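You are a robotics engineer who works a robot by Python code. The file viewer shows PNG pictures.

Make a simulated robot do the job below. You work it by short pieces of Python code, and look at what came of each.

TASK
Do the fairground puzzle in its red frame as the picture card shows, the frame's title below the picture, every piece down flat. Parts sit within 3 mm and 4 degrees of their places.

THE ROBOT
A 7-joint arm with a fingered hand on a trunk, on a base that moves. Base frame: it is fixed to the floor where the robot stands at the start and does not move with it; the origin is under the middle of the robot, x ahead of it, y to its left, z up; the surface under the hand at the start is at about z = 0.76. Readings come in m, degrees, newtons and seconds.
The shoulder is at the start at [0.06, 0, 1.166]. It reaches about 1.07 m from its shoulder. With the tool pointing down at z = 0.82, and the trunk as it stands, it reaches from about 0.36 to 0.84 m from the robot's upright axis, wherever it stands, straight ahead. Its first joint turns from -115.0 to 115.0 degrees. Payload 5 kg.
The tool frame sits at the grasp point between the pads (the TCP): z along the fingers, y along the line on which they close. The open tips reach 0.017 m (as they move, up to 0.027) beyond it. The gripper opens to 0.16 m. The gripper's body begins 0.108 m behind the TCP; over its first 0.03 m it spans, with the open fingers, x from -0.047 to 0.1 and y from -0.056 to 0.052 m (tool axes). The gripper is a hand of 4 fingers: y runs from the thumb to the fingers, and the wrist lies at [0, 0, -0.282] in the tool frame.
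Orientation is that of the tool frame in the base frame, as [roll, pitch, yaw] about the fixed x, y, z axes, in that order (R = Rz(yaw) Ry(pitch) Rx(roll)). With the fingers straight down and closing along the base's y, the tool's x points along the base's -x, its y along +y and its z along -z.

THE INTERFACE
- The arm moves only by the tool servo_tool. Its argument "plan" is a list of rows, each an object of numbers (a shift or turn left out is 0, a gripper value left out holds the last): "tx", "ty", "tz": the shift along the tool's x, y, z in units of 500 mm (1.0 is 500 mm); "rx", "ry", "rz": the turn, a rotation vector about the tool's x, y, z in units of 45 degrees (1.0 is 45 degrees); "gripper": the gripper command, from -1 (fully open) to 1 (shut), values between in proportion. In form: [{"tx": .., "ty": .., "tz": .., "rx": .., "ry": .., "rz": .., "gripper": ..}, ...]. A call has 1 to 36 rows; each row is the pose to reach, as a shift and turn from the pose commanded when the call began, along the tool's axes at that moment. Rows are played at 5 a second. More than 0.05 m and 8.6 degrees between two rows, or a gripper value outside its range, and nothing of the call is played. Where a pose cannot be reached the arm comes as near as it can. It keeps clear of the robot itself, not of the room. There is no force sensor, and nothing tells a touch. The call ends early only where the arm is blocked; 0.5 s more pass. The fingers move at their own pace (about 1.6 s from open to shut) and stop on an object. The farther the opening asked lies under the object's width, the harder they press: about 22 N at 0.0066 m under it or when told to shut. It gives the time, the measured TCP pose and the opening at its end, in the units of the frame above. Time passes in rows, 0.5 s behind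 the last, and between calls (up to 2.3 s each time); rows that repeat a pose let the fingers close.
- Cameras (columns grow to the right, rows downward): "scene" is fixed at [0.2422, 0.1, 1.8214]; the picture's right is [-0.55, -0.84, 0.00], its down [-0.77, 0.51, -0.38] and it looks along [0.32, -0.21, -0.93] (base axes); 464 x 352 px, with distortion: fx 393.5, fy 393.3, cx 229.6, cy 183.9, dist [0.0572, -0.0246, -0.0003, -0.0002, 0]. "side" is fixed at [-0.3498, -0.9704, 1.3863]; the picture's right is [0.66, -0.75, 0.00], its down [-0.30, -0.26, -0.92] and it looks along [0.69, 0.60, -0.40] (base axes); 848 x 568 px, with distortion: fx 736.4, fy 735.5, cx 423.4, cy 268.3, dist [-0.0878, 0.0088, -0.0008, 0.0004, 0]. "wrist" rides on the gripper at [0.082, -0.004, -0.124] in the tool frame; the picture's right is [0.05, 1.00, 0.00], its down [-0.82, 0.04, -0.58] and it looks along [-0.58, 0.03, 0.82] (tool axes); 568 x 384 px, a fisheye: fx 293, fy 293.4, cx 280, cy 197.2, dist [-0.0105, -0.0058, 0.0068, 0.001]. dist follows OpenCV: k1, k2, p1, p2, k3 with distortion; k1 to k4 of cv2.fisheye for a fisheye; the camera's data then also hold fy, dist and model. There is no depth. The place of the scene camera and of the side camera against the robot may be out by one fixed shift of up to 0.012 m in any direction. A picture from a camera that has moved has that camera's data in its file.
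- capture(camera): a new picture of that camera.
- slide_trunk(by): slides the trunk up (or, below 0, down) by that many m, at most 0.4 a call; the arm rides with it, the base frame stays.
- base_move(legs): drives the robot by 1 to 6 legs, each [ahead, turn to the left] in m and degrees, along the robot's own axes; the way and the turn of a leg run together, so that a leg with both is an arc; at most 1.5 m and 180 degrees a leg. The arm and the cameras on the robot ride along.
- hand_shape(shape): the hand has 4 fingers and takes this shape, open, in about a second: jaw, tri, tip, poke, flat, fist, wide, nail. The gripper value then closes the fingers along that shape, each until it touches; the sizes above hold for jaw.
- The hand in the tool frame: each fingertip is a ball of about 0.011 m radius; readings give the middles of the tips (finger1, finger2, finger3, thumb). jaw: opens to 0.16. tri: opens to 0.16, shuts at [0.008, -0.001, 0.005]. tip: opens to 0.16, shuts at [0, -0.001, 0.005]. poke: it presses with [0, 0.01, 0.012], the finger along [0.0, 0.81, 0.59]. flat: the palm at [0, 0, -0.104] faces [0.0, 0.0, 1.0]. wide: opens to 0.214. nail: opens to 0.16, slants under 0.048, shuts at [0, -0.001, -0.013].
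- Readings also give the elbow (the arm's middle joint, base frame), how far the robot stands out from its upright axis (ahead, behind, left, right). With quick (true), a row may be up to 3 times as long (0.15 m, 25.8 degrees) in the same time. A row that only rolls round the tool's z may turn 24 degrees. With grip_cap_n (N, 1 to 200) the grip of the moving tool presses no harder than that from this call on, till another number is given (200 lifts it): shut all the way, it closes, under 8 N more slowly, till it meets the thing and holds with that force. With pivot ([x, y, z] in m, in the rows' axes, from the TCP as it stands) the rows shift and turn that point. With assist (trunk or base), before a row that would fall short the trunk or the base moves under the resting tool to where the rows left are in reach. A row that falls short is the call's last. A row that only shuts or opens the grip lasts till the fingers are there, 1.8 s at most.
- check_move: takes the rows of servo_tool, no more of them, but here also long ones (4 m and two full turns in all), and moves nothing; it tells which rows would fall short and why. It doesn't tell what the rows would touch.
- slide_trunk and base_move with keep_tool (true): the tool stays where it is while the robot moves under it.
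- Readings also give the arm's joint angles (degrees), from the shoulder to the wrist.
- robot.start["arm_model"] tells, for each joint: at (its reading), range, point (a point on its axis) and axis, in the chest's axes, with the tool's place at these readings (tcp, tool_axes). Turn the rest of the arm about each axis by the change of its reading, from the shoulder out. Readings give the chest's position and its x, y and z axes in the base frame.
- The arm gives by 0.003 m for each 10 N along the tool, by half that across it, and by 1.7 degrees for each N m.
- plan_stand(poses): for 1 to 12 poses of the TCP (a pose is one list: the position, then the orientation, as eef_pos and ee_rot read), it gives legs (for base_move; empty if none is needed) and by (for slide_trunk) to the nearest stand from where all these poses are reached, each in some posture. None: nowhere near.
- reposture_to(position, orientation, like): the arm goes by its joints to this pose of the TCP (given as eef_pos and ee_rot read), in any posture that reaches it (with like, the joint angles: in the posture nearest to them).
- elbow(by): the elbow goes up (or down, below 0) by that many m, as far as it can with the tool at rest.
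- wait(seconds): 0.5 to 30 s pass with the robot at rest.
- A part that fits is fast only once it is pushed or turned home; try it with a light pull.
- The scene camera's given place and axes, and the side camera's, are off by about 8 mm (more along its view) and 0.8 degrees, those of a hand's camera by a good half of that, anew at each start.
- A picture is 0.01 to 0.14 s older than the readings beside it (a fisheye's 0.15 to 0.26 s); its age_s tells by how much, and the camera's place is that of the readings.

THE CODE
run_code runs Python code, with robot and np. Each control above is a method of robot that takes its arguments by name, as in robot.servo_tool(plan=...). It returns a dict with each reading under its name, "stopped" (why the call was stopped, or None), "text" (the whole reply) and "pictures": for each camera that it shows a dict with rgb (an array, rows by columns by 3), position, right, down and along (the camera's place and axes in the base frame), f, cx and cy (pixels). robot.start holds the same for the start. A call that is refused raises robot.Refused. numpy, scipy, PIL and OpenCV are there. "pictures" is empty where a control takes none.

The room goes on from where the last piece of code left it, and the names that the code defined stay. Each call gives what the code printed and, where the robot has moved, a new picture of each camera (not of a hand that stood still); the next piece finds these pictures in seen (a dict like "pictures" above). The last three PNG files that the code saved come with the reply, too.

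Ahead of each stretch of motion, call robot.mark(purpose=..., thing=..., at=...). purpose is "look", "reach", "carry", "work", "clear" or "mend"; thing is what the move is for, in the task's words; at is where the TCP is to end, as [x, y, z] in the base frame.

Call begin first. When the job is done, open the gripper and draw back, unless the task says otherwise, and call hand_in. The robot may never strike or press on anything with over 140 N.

Request:
begin()

```text
The code runs in /workdir/runs/start0.
time: 0.0
eef_pos: [0.4153, -0.3534, 1.0618]
ee_rot: [180.0, 0.0, -180.0]
width: 0.16
shape: jaw
fingertips: [[0.0293, 0.0898, 0.0068], [0.0, 0.0894, 0.007], [-0.03, 0.0908, 0.0069], [-0.0004, -0.0923, 0.0045]]
joint angles: [55.1, 15.6, 13.3, 107.9, -22.9, 66.3, -147.7]
elbow: [0.147, -0.1081, 1.5286]
trunk travel left (down, up): [-0.775, 0.215]
robot x, y, heading: [0.0016, 0.001, -0.1]
stands out: [0.482, 0.302, 0.345, 0.461]
chest position: [0.0004, -0.0143, 1.1687]
chest axes: [[1.0, 0.0, 0.0], [0.0, 0.9999, 0.0118], [0.0, -0.0118, 0.9999]]
at 0 s; pictures: scene, wrist, side
```

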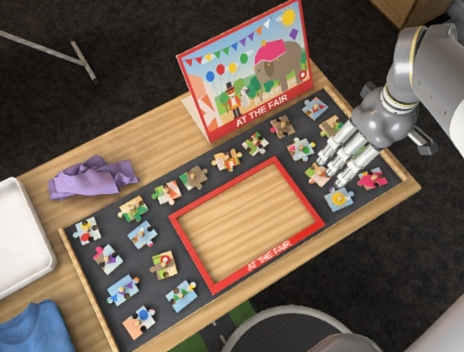

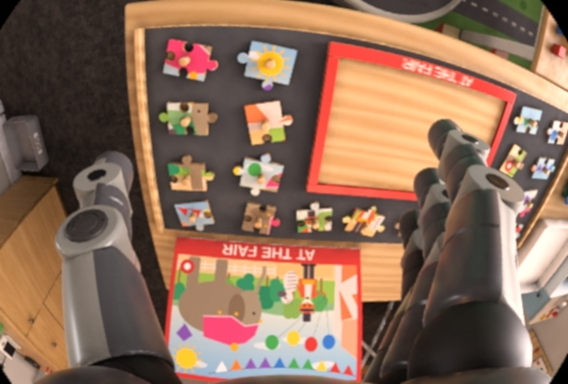

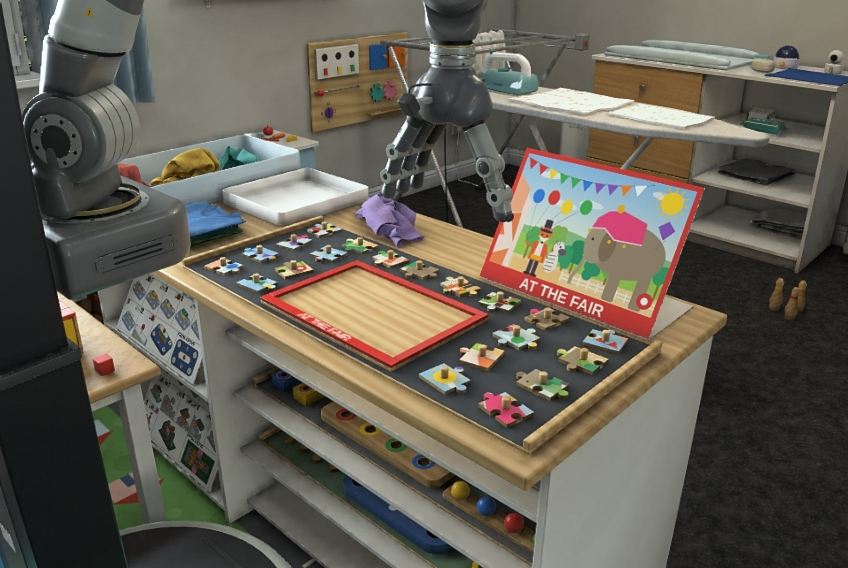

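```python
import cv2, os, json
from PIL import Image
print(robot.start.keys())
for k,v in robot.start.items():
    if k not in('pictures','text'): print(k, v)
P0=robot.start['pictures']
for k,p in P0.items():
    print(k,{a:(b if a!='rgb' else b.shape) for a,b in p.items()})
def up(img,box=None,s=3):
    if box is not None:
        img=img[box[1]:box[3],box[0]:box[2]]
    return cv2.resize(img,None,fx=s,fy=s,interpolation=cv2.INTER_CUBIC)
def save(name,img): Image.fromarray(img).save(name)
save('a.png',up(P0['scene']['rgb'],(40,0,440,352),4))
save('b.png',up(P0['wrist']['rgb'],(110,0,568,384),3))
save('c.png',up(P0['side']['rgb'],(180,130,720,460),3))
print(os.getcwd(), os.listdir('.'))
```

```text
dict_keys(['stopped', 'text', 'time', 'eef_pos', 'ee_rot', 'width', 'shape', 'fingertips', 'joint angles', 'elbow', 'trunk travel left (down, up)', 'robot x, y, heading', 'stands out', 'chest position', 'chest axes', 'pictures', 'arm_model'])
stopped None
time 0.0
eef_pos [0.4153, -0.3534, 1.0618]
ee_rot [180.0, 0.0, -180.0]
width 0.16
shape jaw
fingertips [[0.0293, 0.0898, 0.0068], [0.0, 0.0894, 0.007], [-0.03, 0.0908, 0.0069], [-0.0004, -0.0923, 0.0045]]
joint angles [55.1, 15.6, 13.3, 107.9, -22.9, 66.3, -147.7]
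elbow [0.147, -0.1081, 1.5286]
trunk travel left (down, up) [-0.775, 0.215]
robot x, y, heading [0.0016, 0.001, -0.1]
stands out [0.482, 0.302, 0.345, 0.461]
chest position [0.0004, -0.0143, 1.1687]
chest axes [[1.0, 0.0, 0.0], [0.0, 0.9999, 0.0118], [0.0, -0.0118, 0.9999]]
arm_model {'at': [55.06, 15.56, 13.34, 107.95, -22.9, 66.33, -147.68], 'range': [[-112.0, 112.0], [-18.0, 155.0], [-147.0, 147.0], [2.0, 147.0], [-164.0, 164.0], [-164.0, 164.0], [-172.0, 172.0]], 'point': [[0.06, 0.0125, -0.1015], [0.06, 0.0137, -0.0015], [0.0778, -0.0105, 0.1106], [0.1481, -0.0923, 0.3621], [0.2436, -0.1763, 0.3276], [0.4156, -0.3218, 0.1836], [0.4156, -0.3233, 0.1136]], 'axis': [[0.0, -0.0118, -0.9999], [0.8198, 0.5727, -0.0067], [0.1536, -0.2086, 0.9659], [0.6704, 0.7401, 0.0532], [0.6433, -0.544, -0.5388], [0.7319, 0.4515, -0.5104], [0.0003, -0.0227, -0.9997]], 'slides': [False, False, False, False, False, False, False], 'tcp': [0.4157, -0.3282, -0.0981], 'tool_axes': [[-1.0, -0.0001, -0.0003], [-0.0001, 0.9997, -0.0227], [0.0003, -0.0227, -0.9997]]}
scene {'position': array([0.2422, 0.1   , 1.8214]), 'right': array([-0.5479, -0.8365,  0.    ]), 'down': array([-0.7749,  0.5075, -0.3767]), 'along': array([ 0.3151, -0.2064, -0.9263]), 'f': 393.5, 'cx': 229.6, 'cy': 183.9, 'fy': 393.3, 'dist': array([ 0.0572, -0.0246, -0.0003, -0.0002,  0.    ]), 'model': 'radial', 'age_s': 0.039, 'rgb': (352, 464, 3)}
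wrist {'position': array([ 0.334 , -0.3571,  1.1872]), 'right': array([-5.170e-02,  9.987e-01, -4.000e-04]), 'down': array([0.8148, 0.0424, 0.5782]), 'along': array([ 0.5774,  0.0295, -0.8159]), 'f': 293.0, 'cx': 280.0, 'cy': 197.2, 'fy': 293.4, 'dist': array([-0.0105, -0.0058,  0.0068,  0.001 ]), 'model': 'fisheye', 'age_s': 0.242, 'rgb': (384, 568, 3)}
side {'position': array([-0.3498, -0.9704,  1.3863]), 'right': array([ 0.6592, -0.752 ,  0.    ]), 'down': array([-0.2989, -0.262 , -0.9176]), 'along': array([ 0.69  ,  0.6049, -0.3975]), 'f': 736.4, 'cx': 423.4, 'cy': 268.3, 'fy': 735.5, 'dist': array([-0.0878,  0.0088, -0.0008,  0.0004,  0.    ]), 'model': 'radial', 'age_s': 0.019, 'rgb': (568, 848, 3)}
/workdir/runs/start0 ['now.json', '.link', '.new', 'a.png', '.mark', 'c.png', '.shown', 'printed.txt', 'pics', 'b.png']
at 0 s; pictures: a.png, b.png, c.png
```

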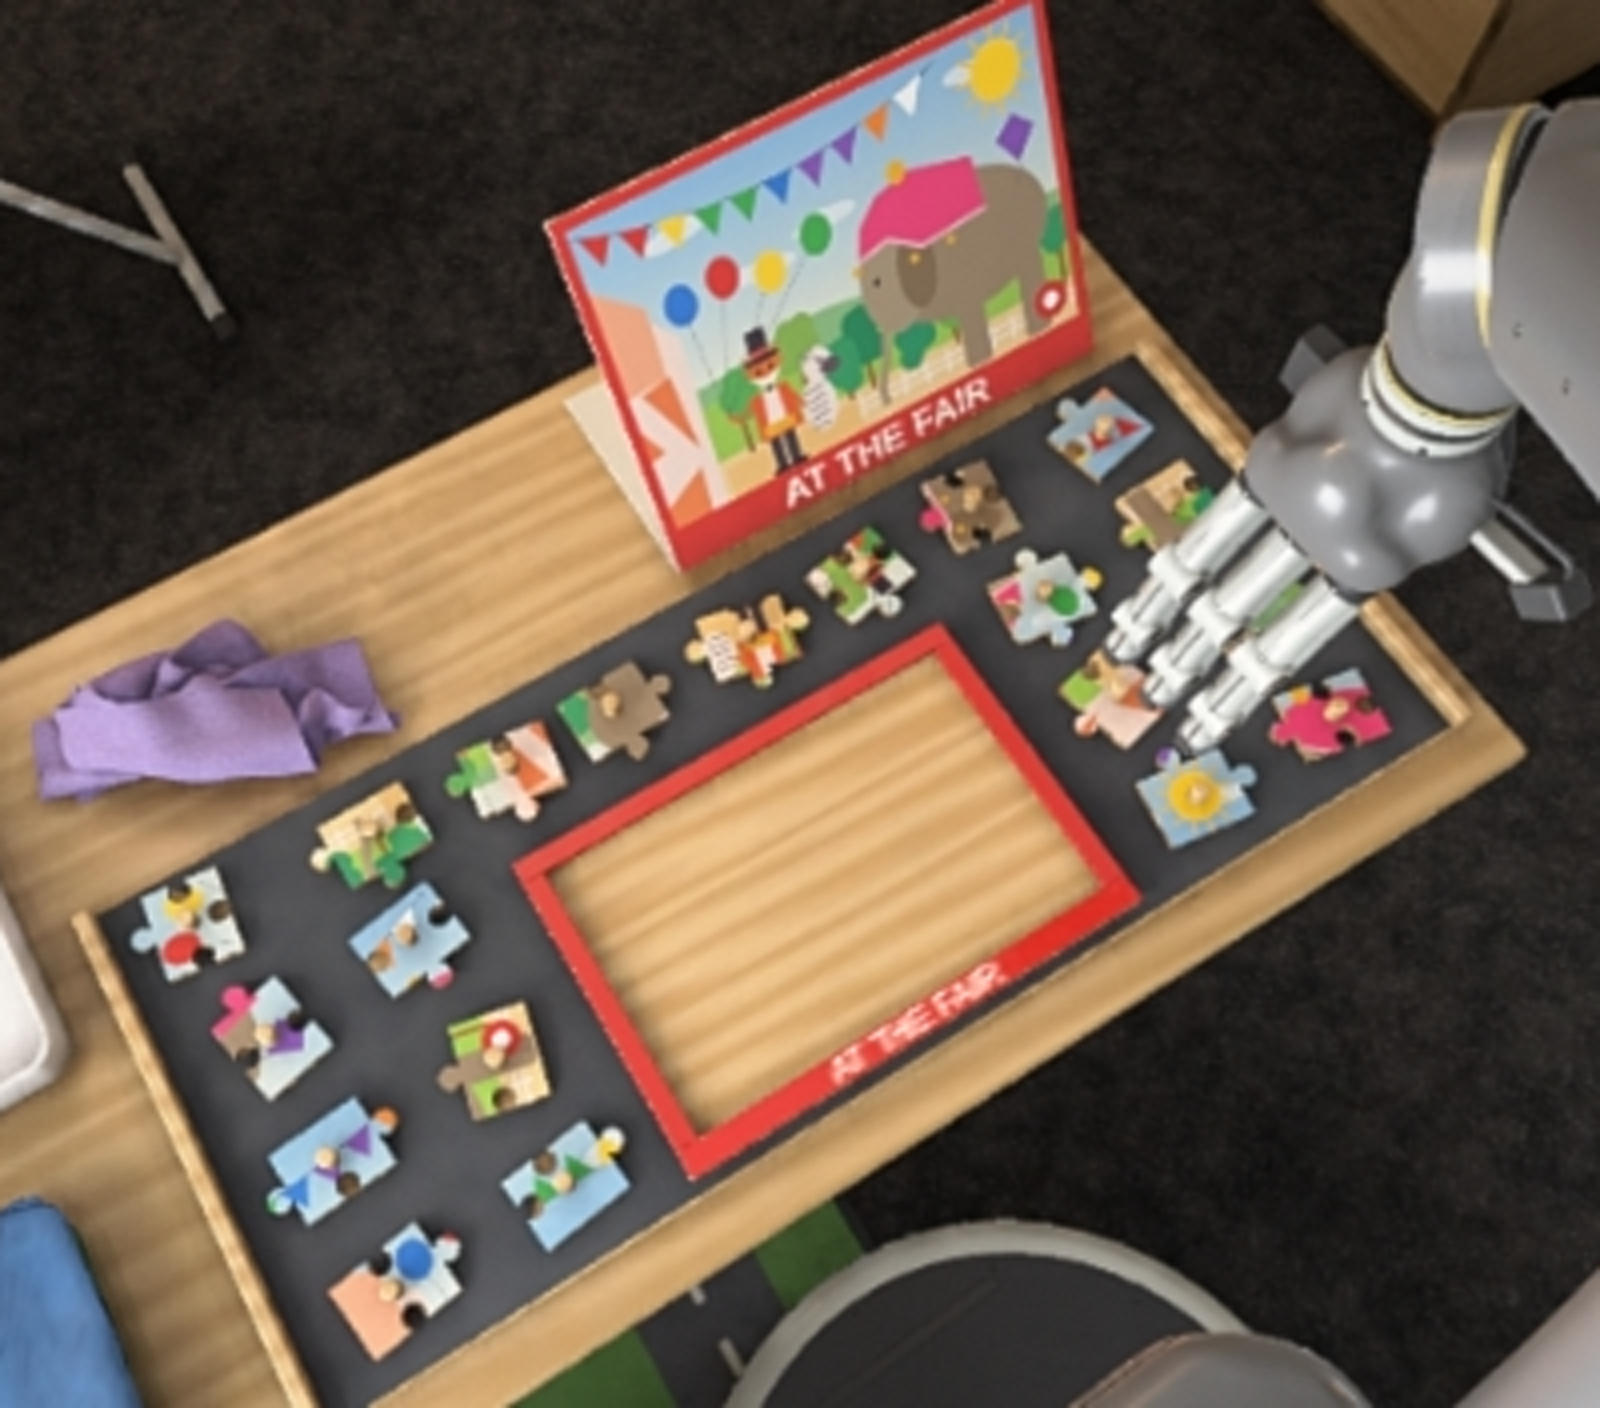

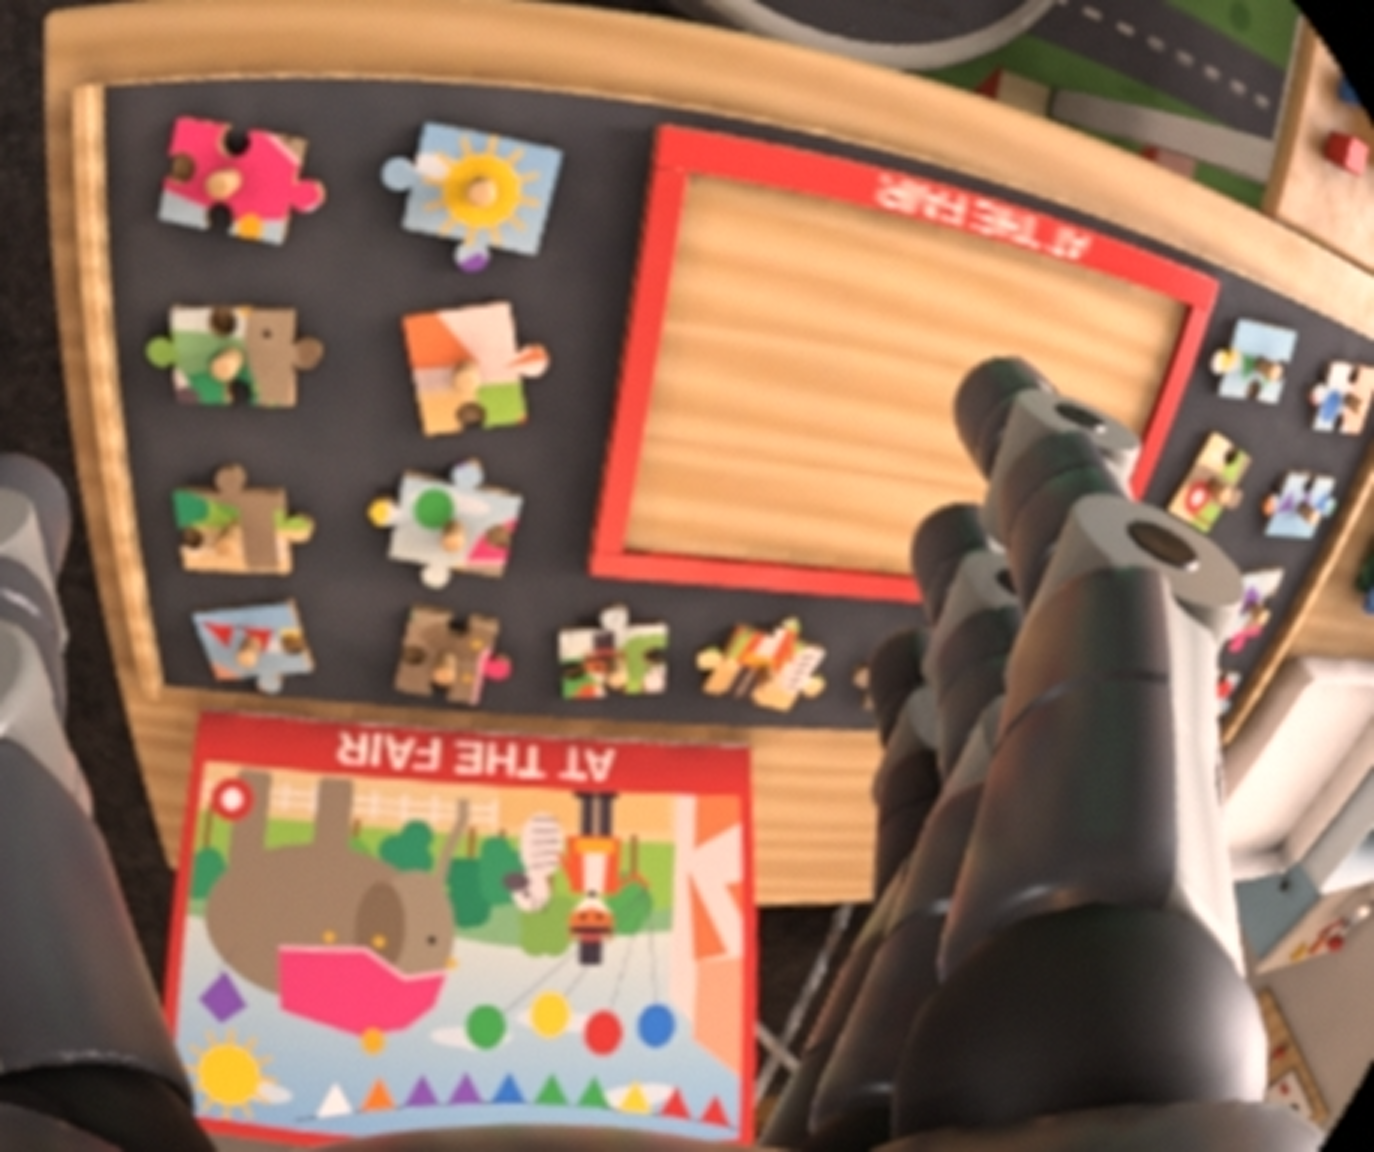

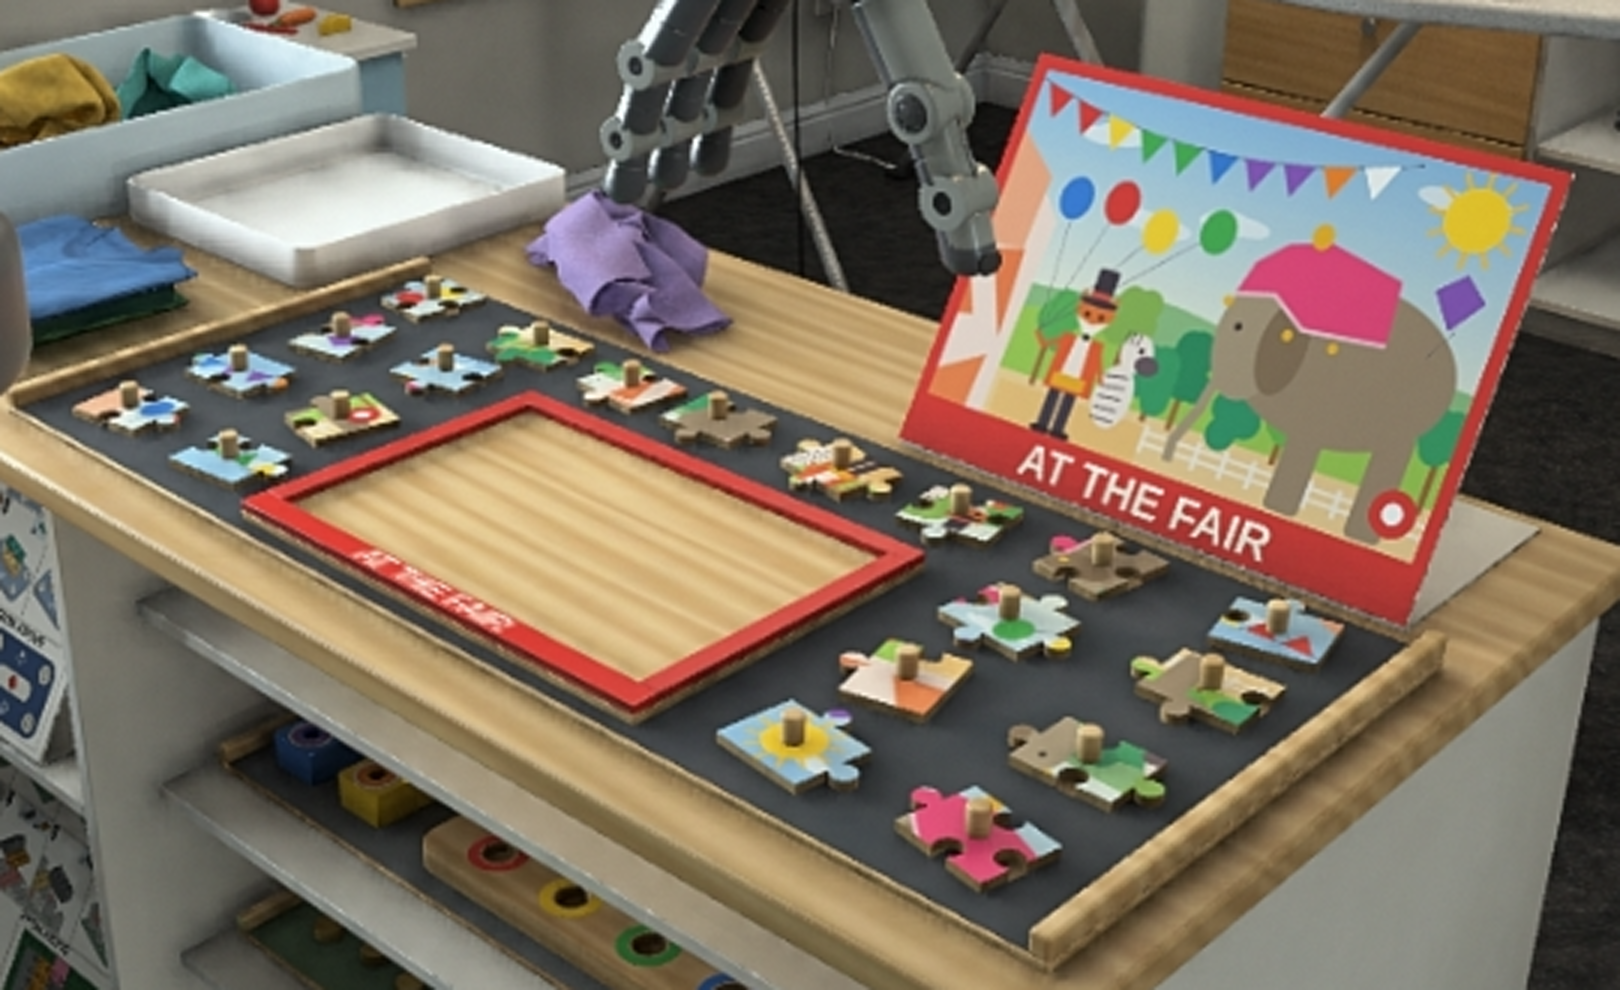

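```python
from scipy.spatial.transform import Rotation as Rot
def camR(p):
    R=np.array([p['right'],p['down'],p['along']],float)
    u,s,vt=np.linalg.svd(R); return u@vt
def mkcam(p):
    return dict(R=camR(p),t=np.array(p['position'],float),f=p['f'],fy=p['fy'],cx=p['cx'],cy=p['cy'],dist=np.array(p['dist']),model=p['model'])
def proj(c,X):
    X=np.asarray(X,float); sh=X.shape[:-1]
    Y=(X.reshape(-1,3)-c['t'])@c['R'].T
    d=c['dist']
    if c['model']=='fisheye':
        r=np.hypot(Y[:,0],Y[:,1]); th=np.arctan2(r,Y[:,2]); t2=th*th
        td=th*(1+d[0]*t2+d[1]*t2**2+d[2]*t2**3+d[3]*t2**4)
        s=td/np.maximum(r,1e-12); x=Y[:,0]*s;y=Y[:,1]*s
    else:
        a=Y[:,0]/Y[:,2];b=Y[:,1]/Y[:,2];r2=a*a+b*b
        k=1+d[0]*r2+d[1]*r2**2+d[4]*r2**3
        x=a*k+2*d[2]*a*b+d[3]*(r2+2*a*a); y=b*k+d[2]*(r2+2*b*b)+2*d[3]*a*b
    return np.stack([c['f']*x+c['cx'],c['fy']*y+c['cy']],-1).reshape(*sh,2)
def ray(c,uv):
    uv=np.asarray(uv,float).reshape(-1,2)
    x=(uv[:,0]-c['cx'])/c['f'];y=(uv[:,1]-c['cy'])/c['fy'];d=c['dist']
    if c['model']=='fisheye':
        td=np.hypot(x,y);th=td.copy()
        for _ in range(20):
            t2=th*th; th=td/(1+d[0]*t2+d[1]*t2**2+d[2]*t2**3+d[3]*t2**4)
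        s=np.sin(th)/np.maximum(td,1e-12); v=np.stack([x*s,y*s,np.cos(th)],-1)
    else:
        a,b=x.copy(),y.copy()
        for _ in range(20):
            r2=a*a+b*b;k=1+d[0]*r2+d[1]*r2**2+d[4]*r2**3
            a,b=(x-2*d[2]*a*b-d[3]*(r2+2*a*a))/k,(y-d[2]*(r2+2*b*b)-2*d[3]*a*b)/k
        v=np.stack([a,b,np.ones_like(a)],-1); v/=np.linalg.norm(v,axis=1,keepdims=True)
    return v@c['R']
def onz(c,uv,z):
    v=ray(c,uv); return c['t']+v*((z-c['t'][2])/v[:,2])[:,None]
def topview(c,img,z,xr,yr,res=0.0005):
    # picture up = +x, picture right = -y
    xs=np.arange(xr[1],xr[0],-res); ys=np.arange(yr[1],yr[0],-res)
    X=np.stack(np.broadcast_arrays(xs[:,None],ys[None,:],z),-1)
    uv=proj(c,X).astype(np.float32)
    return cv2.remap(img,uv[...,0],uv[...,1],cv2.INTER_CUBIC)
def avg(cam,n=8):
    ims=[];ps=[]
    for i in range(n):
        r=robot.capture(camera=cam); p=r['pictures'][cam]; ims.append(p['rgb'].astype(np.float32)); ps.append(p)
    return np.mean(ims,0),ps,r,np.std(ims,0).mean()
A0={}
for cam in('scene','side','wrist'):
    im,ps,r,sd=avg(cam,8); A0[cam]=im; print(cam,sd,r['time'],r['eef_pos'],r['ee_rot'],ps[0]['position'],ps[-1]['position'],ps[-1]['along'])
print(r.keys()); print(r['text'])
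C0={k:mkcam(P0[k]) for k in P0}
u8=lambda a:np.clip(a,0,255).astype(np.uint8)
for n,cam in zip('abc',('scene','side','wrist')):
    save(n+'.png',u8(topview(C0[cam],A0[cam],0.77,(0.25,0.75),(-0.55,0.55),0.0007)))
```

```text
Traceback (most recent call last):
  File "code2", line 51, in <module>
    im,ps,r,sd=avg(cam,8); A0[cam]=im; print(cam,sd,r['time'],r['eef_pos'],r['ee_rot'],ps[0]['position'],ps[-1]['position'],ps[-1]['along'])
                                                    ~^^^^^^^^
KeyError: 'time'
at 0 s; pictures: none, as the robot has not moved
```

```python
A0={}
for cam in('scene','side','wrist'):
    im,ps,r,sd=avg(cam,8); A0[cam]=im; print(cam,sd,ps[0]['position'],ps[-1]['position'],ps[-1]['along'])
print(r.keys()); print(r['text'])
C0={k:mkcam(P0[k]) for k in P0}
u8=lambda a:np.clip(a,0,255).astype(np.uint8)
for n,cam in zip('abc',('scene','side','wrist')):
    save(n+'.png',u8(topview(C0[cam],A0[cam],0.77,(0.25,0.75),(-0.55,0.55),0.0007)))
```

```text
scene 0.6916207 [0.2422 0.1    1.8214] [0.2422 0.1    1.8214] [ 0.3151 -0.2064 -0.9263]
side 0.6902046 [-0.3498 -0.9704  1.3863] [-0.3498 -0.9704  1.3863] [ 0.69    0.6049 -0.3975]
wrist 6.172615 [ 0.334  -0.3571  1.1872] [ 0.334  -0.3571  1.1872] [ 0.5774  0.0295 -0.8159]
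dict_keys(['stopped', 'text', 'taken', 'pictures'])
taken
at 0 s; pictures: a.png, b.png, c.png
```

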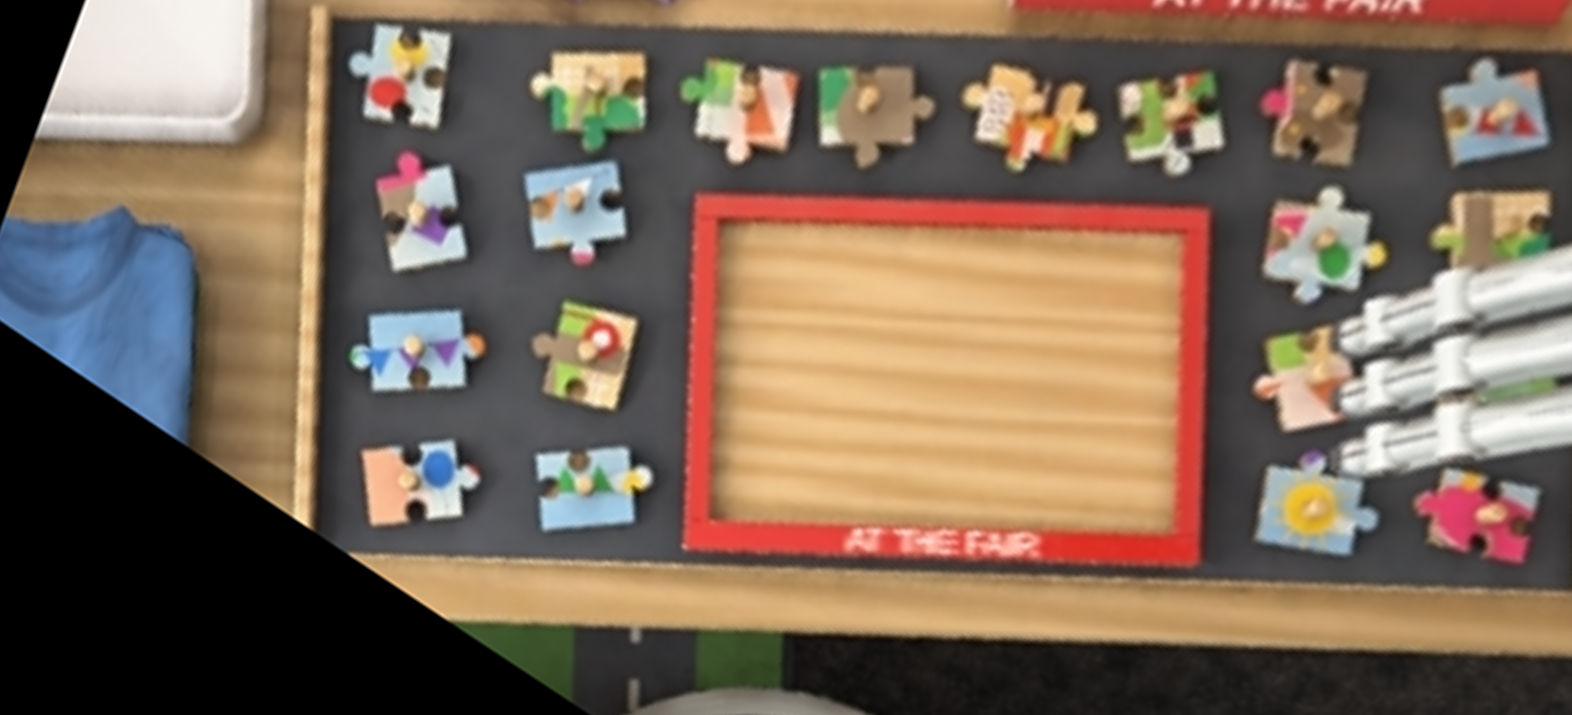

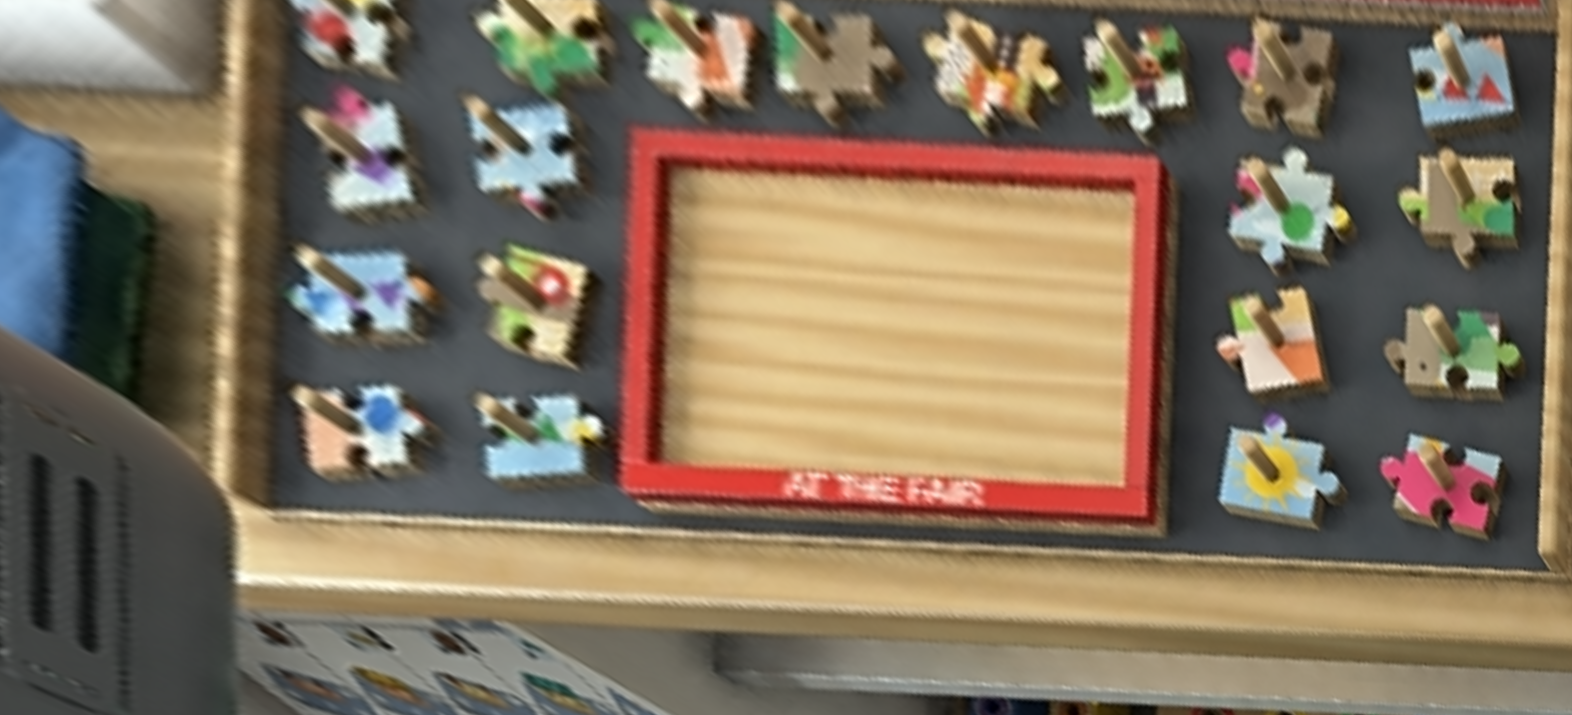

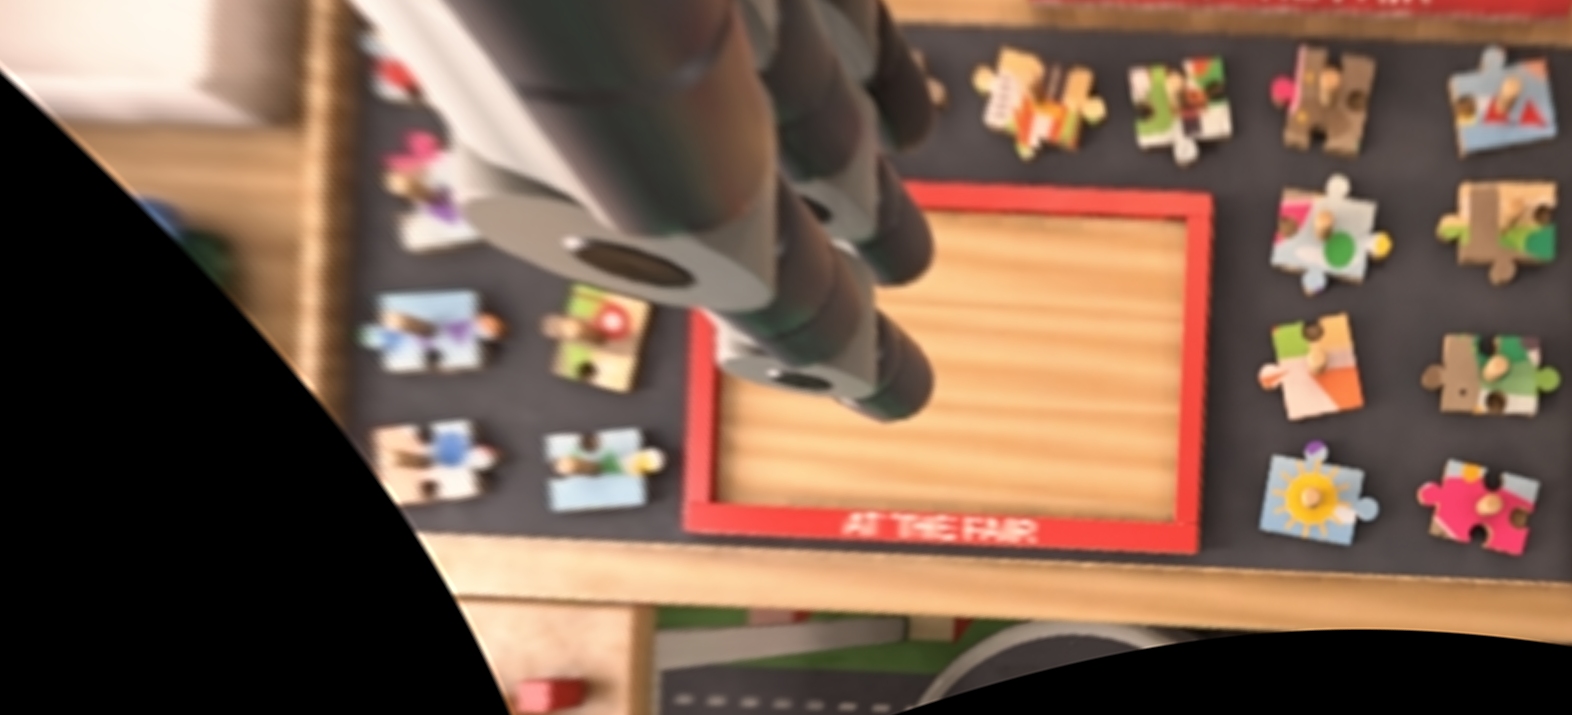

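```python
# card picture corners in side image (from 3x crop, origin 180,130)
def from_crop(p,o,s): return (np.array(p,float)+0.5)/s-0.5+np.array(o)
save('a.png',u8(up(A0['side'],(470,135,720,350),6)))
save('b.png',u8(up(A0['scene'],(165,0,325,150),9)))
```

```text
at 0 s; pictures: a.png, b.png
```

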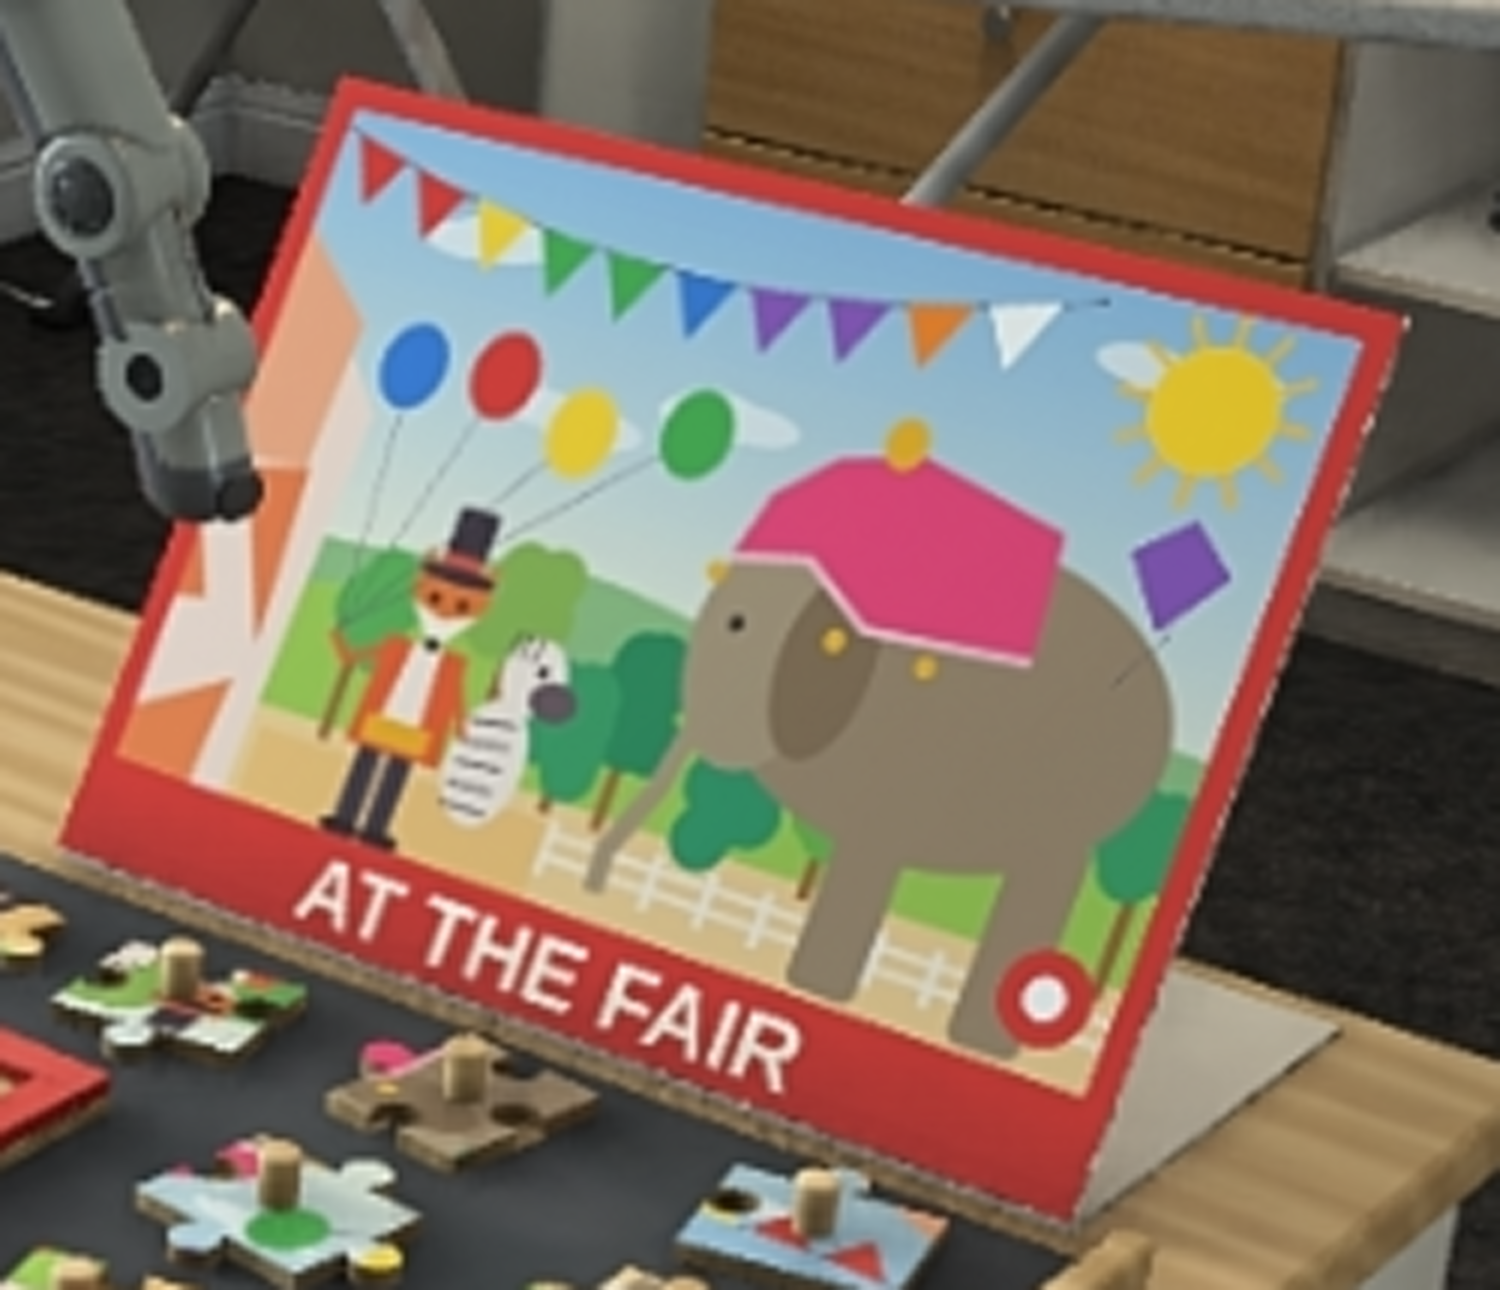

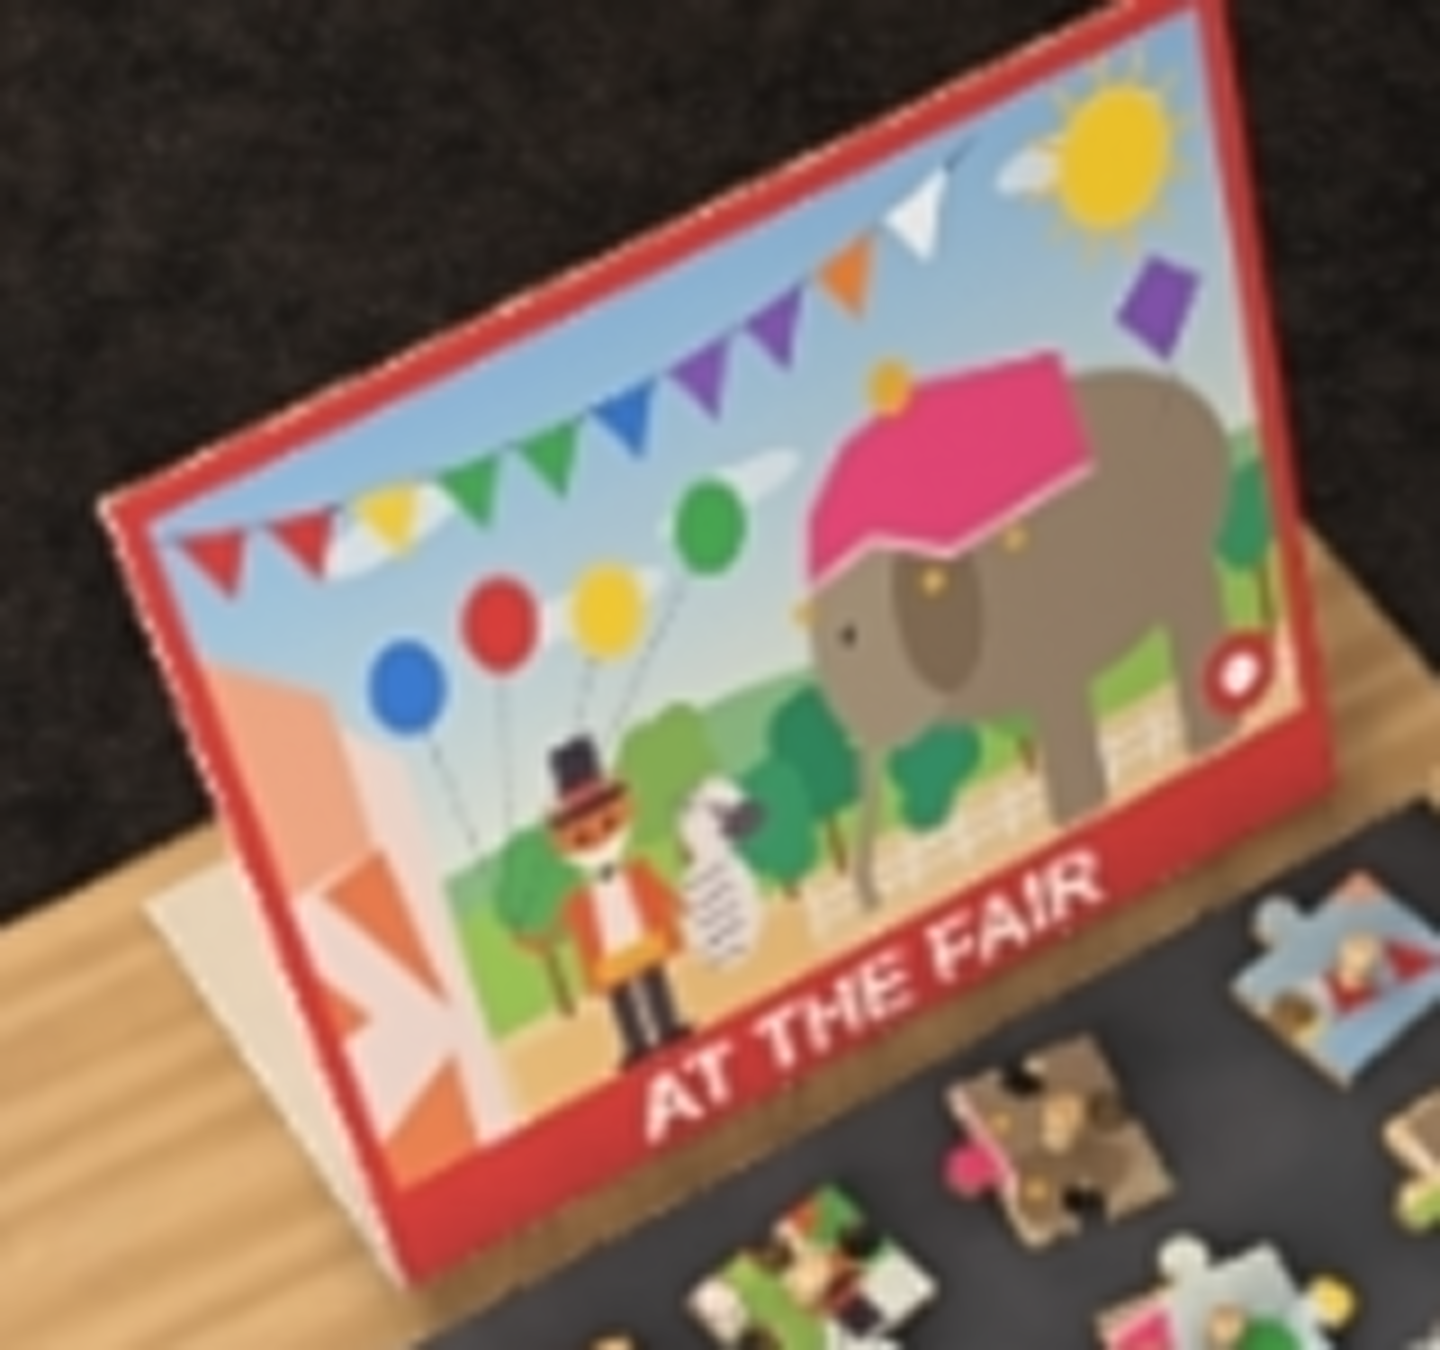

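```python
def card_rect(c,img,corners,W=1300,H=860):
    v=ray(c,corners)@c['R'].T; n=v[:,:2]/v[:,2:]
    Hm=cv2.getPerspectiveTransform(np.float32([[0,0],[W,0],[W,H],[0,H]]),np.float32(n))
    g=np.stack(np.meshgrid(np.arange(W)+.5,np.arange(H)+.5),-1)
    q=np.concatenate([g,np.ones((H,W,1))],-1)@Hm.T
    q=q/q[...,2:]
    uv=proj(c,q@c['R']+c['t']).astype(np.float32)
    return cv2.remap(img,uv[...,0],uv[...,1],cv2.INTER_CUBIC)
cs=from_crop([[356,108],[1364,343],[1085,1097],[113,755]],(470,135),6)
CARD=card_rect(C0['side'],A0['side'],cs)
cs2=from_crop([[146,526],[1197,5],[1305,706],[397,1194]],(165,0),9)
CARD2=card_rect(C0['scene'],A0['scene'],cs2)
def grid(im):
    im=u8(im).copy()
    for i in range(1,5): cv2.line(im,(260*i,0),(260*i,860),(0,0,0),1)
    for j in range(1,4): cv2.line(im,(0,215*j),(1300,215*j),(0,0,0),1)
    return im
save('a.png',grid(CARD)); save('b.png',grid(CARD2))
```

```text
at 0 s; pictures: a.png, b.png
```

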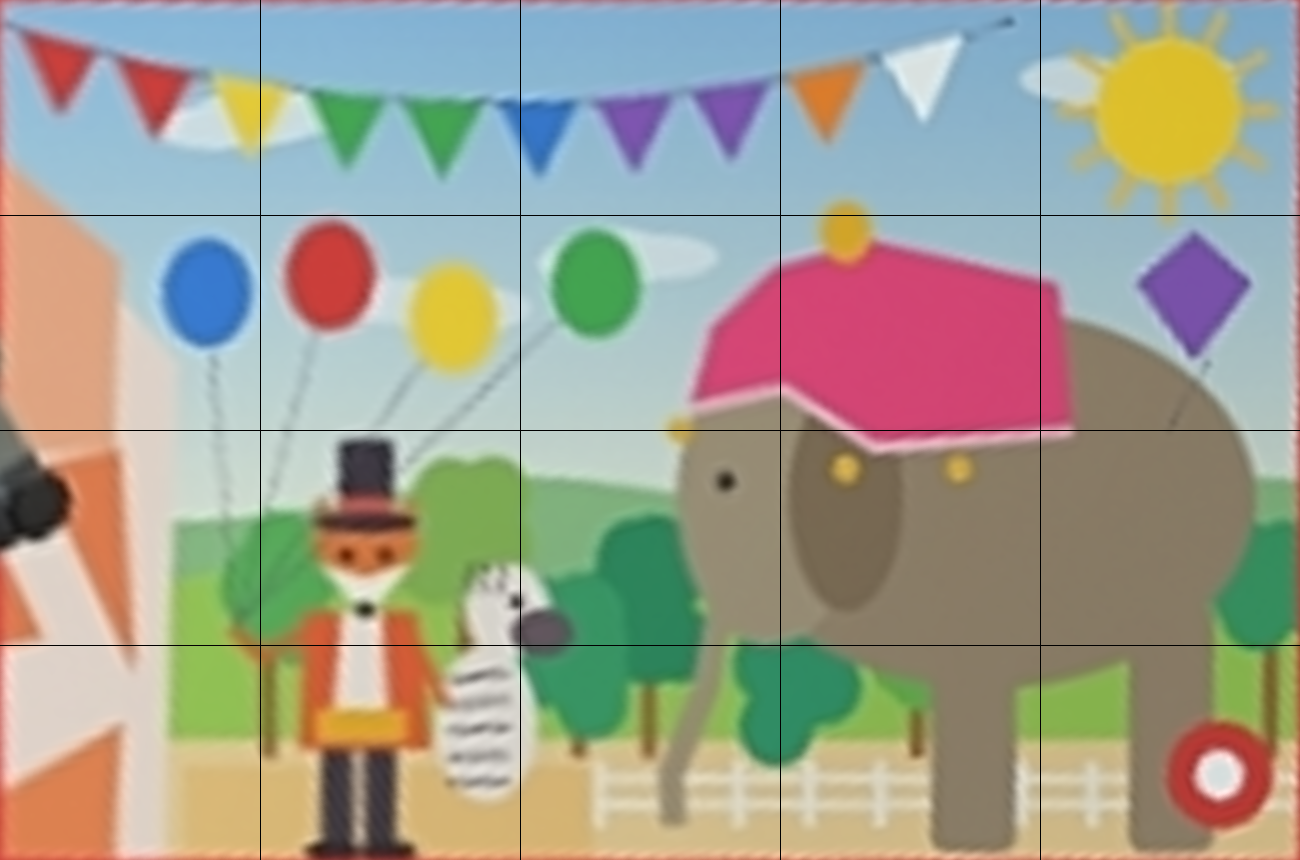

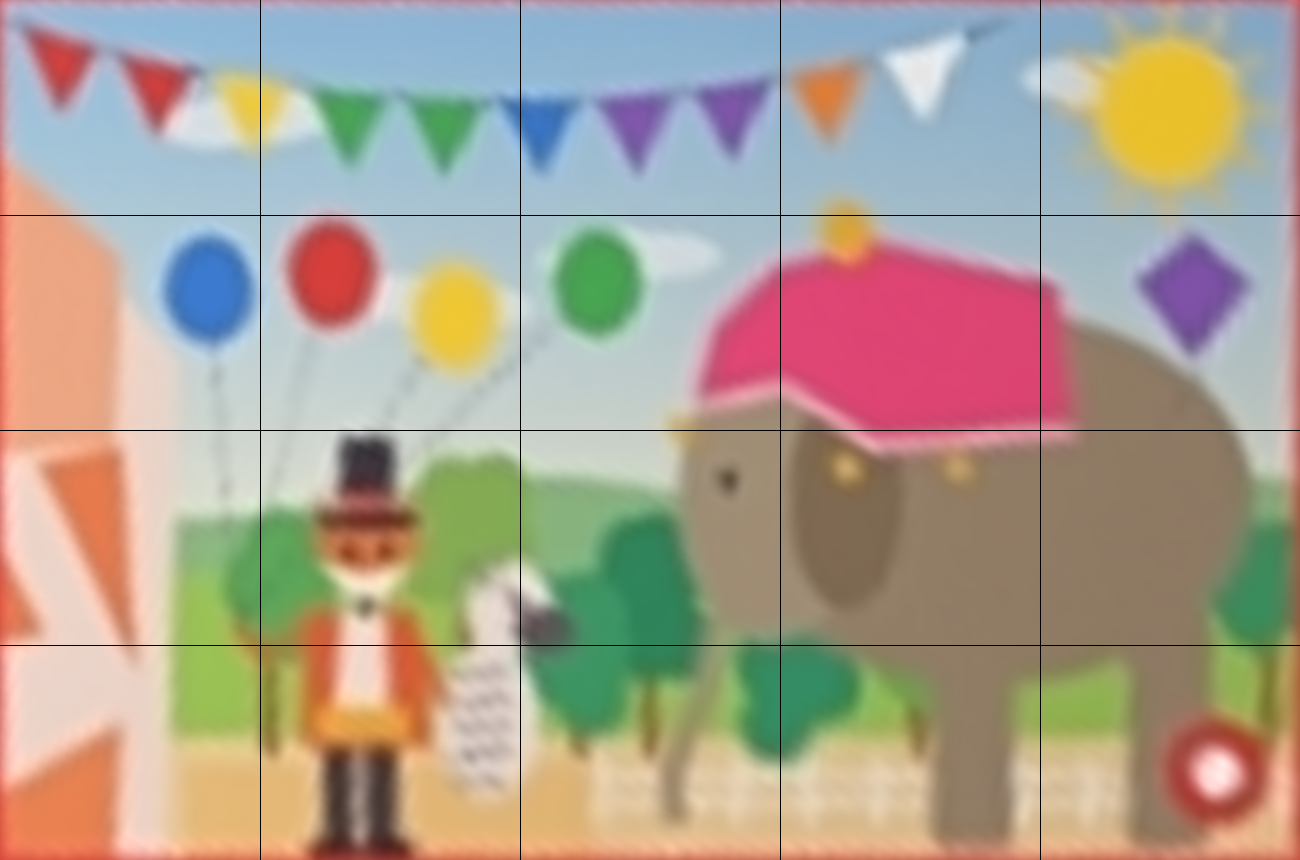

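```python
def poseT(r):
    return np.array(r['eef_pos'],float),Rot.from_euler('xyz',r['ee_rot'],degrees=True).as_matrix()
def sphere_outline(c,X,rad,n=90):
    d=X-c['t'];L=np.linalg.norm(d);d=d/L
    a=np.cross(d,c['R'][1]);a/=np.linalg.norm(a);b=np.cross(d,a)
    th=np.linspace(0,2*np.pi,n,endpoint=False)
    return X-d*rad*rad/L+rad*np.sqrt(1-rad*rad/L/L)*(np.cos(th)[:,None]*a+np.sin(th)[:,None]*b)
def drawpts(im,uv,s,o=(0,0),col=(0,255,0),r=1):
    for u,v in np.asarray(uv).reshape(-1,2):
        if np.isfinite(u+v) and abs(u)<5000 and abs(v)<5000:
            cv2.circle(im,(int(round(((u-o[0]+.5)*s-.5)*8)),int(round(((v-o[1]+.5)*s-.5)*8))),int(r*8),col,-1,cv2.LINE_AA,3)
p,R=poseT(robot.start)
im=u8(up(A0['wrist'],None,3)).copy()
for ft in robot.start['fingertips']:
    drawpts(im,proj(C0['wrist'],sphere_outline(C0['wrist'],p+R@np.array(ft),0.011,40)),3)
save('a.png',im)
print(R.T@(C0['wrist']['t']-p), C0['wrist']['R']@R)
def tri(obs):
    Am=np.zeros((3,3));b=np.zeros(3)
    for c,uv in obs:
        v=ray(c,uv)[0];M=np.eye(3)-np.outer(v,v);Am+=M;b+=M@c['t']
    return np.linalg.solve(Am,b)
sc=from_crop([[513,864],[940,622],[1141,899],[695,1179]],(40,0),4)
si=from_crop([[532,391],[925,553],[636,708],[243,505]],(180,130),3)
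wr=from_crop([[0,0],[589,575],[659,125],[1218,283]],(110,0),3)
for i in range(4):
    o=[(C0['scene'],sc[i]),(C0['side'],si[i])]
    print(i,tri(o), tri([o[0],(C0['wrist'],wr[i])]) if i else None,tri([o[1],(C0['wrist'],wr[i])]) if i else None)
print(open('now.json').read()[:600]); print(os.listdir('pics')[:10])
```

```text
[ 0.0813 -0.0037 -0.1254] [[ 5.16750058e-02  9.98663865e-01  4.22575721e-04]
 [-8.14805496e-01  4.24060644e-02 -5.78181398e-01]
 [-5.77426789e-01  2.95332101e-02  8.15908140e-01]]
0 [0.60972788 0.05989461 0.79615177] None None
1 [ 0.59745836 -0.28931586  0.79391793] [ 0.60545736 -0.29697651  0.77670466] [ 0.58936849 -0.30083084  0.80329969]
2 [ 0.35552591 -0.28186886  0.79378479] [ 0.35912351 -0.28800913  0.7697533 ] [ 0.35884749 -0.28914648  0.79649857]
3 [0.36744341 0.06696595 0.79491549] [0.37251283 0.06935551 0.77030211] [0.37472044 0.05793071 0.791636  ]
{"scene": "pics/001_scene", "wrist": "pics/001_wrist", "side": "pics/001_side"}
['001_scene.png', '015_scene.json', '025_side.png', '019_side.png', '029_wrist.png', '032_wrist.json', '033_wrist.json', '009_scene.png', '000_scene.png', '013_scene.png']
at 0 s; pictures: a.png
```

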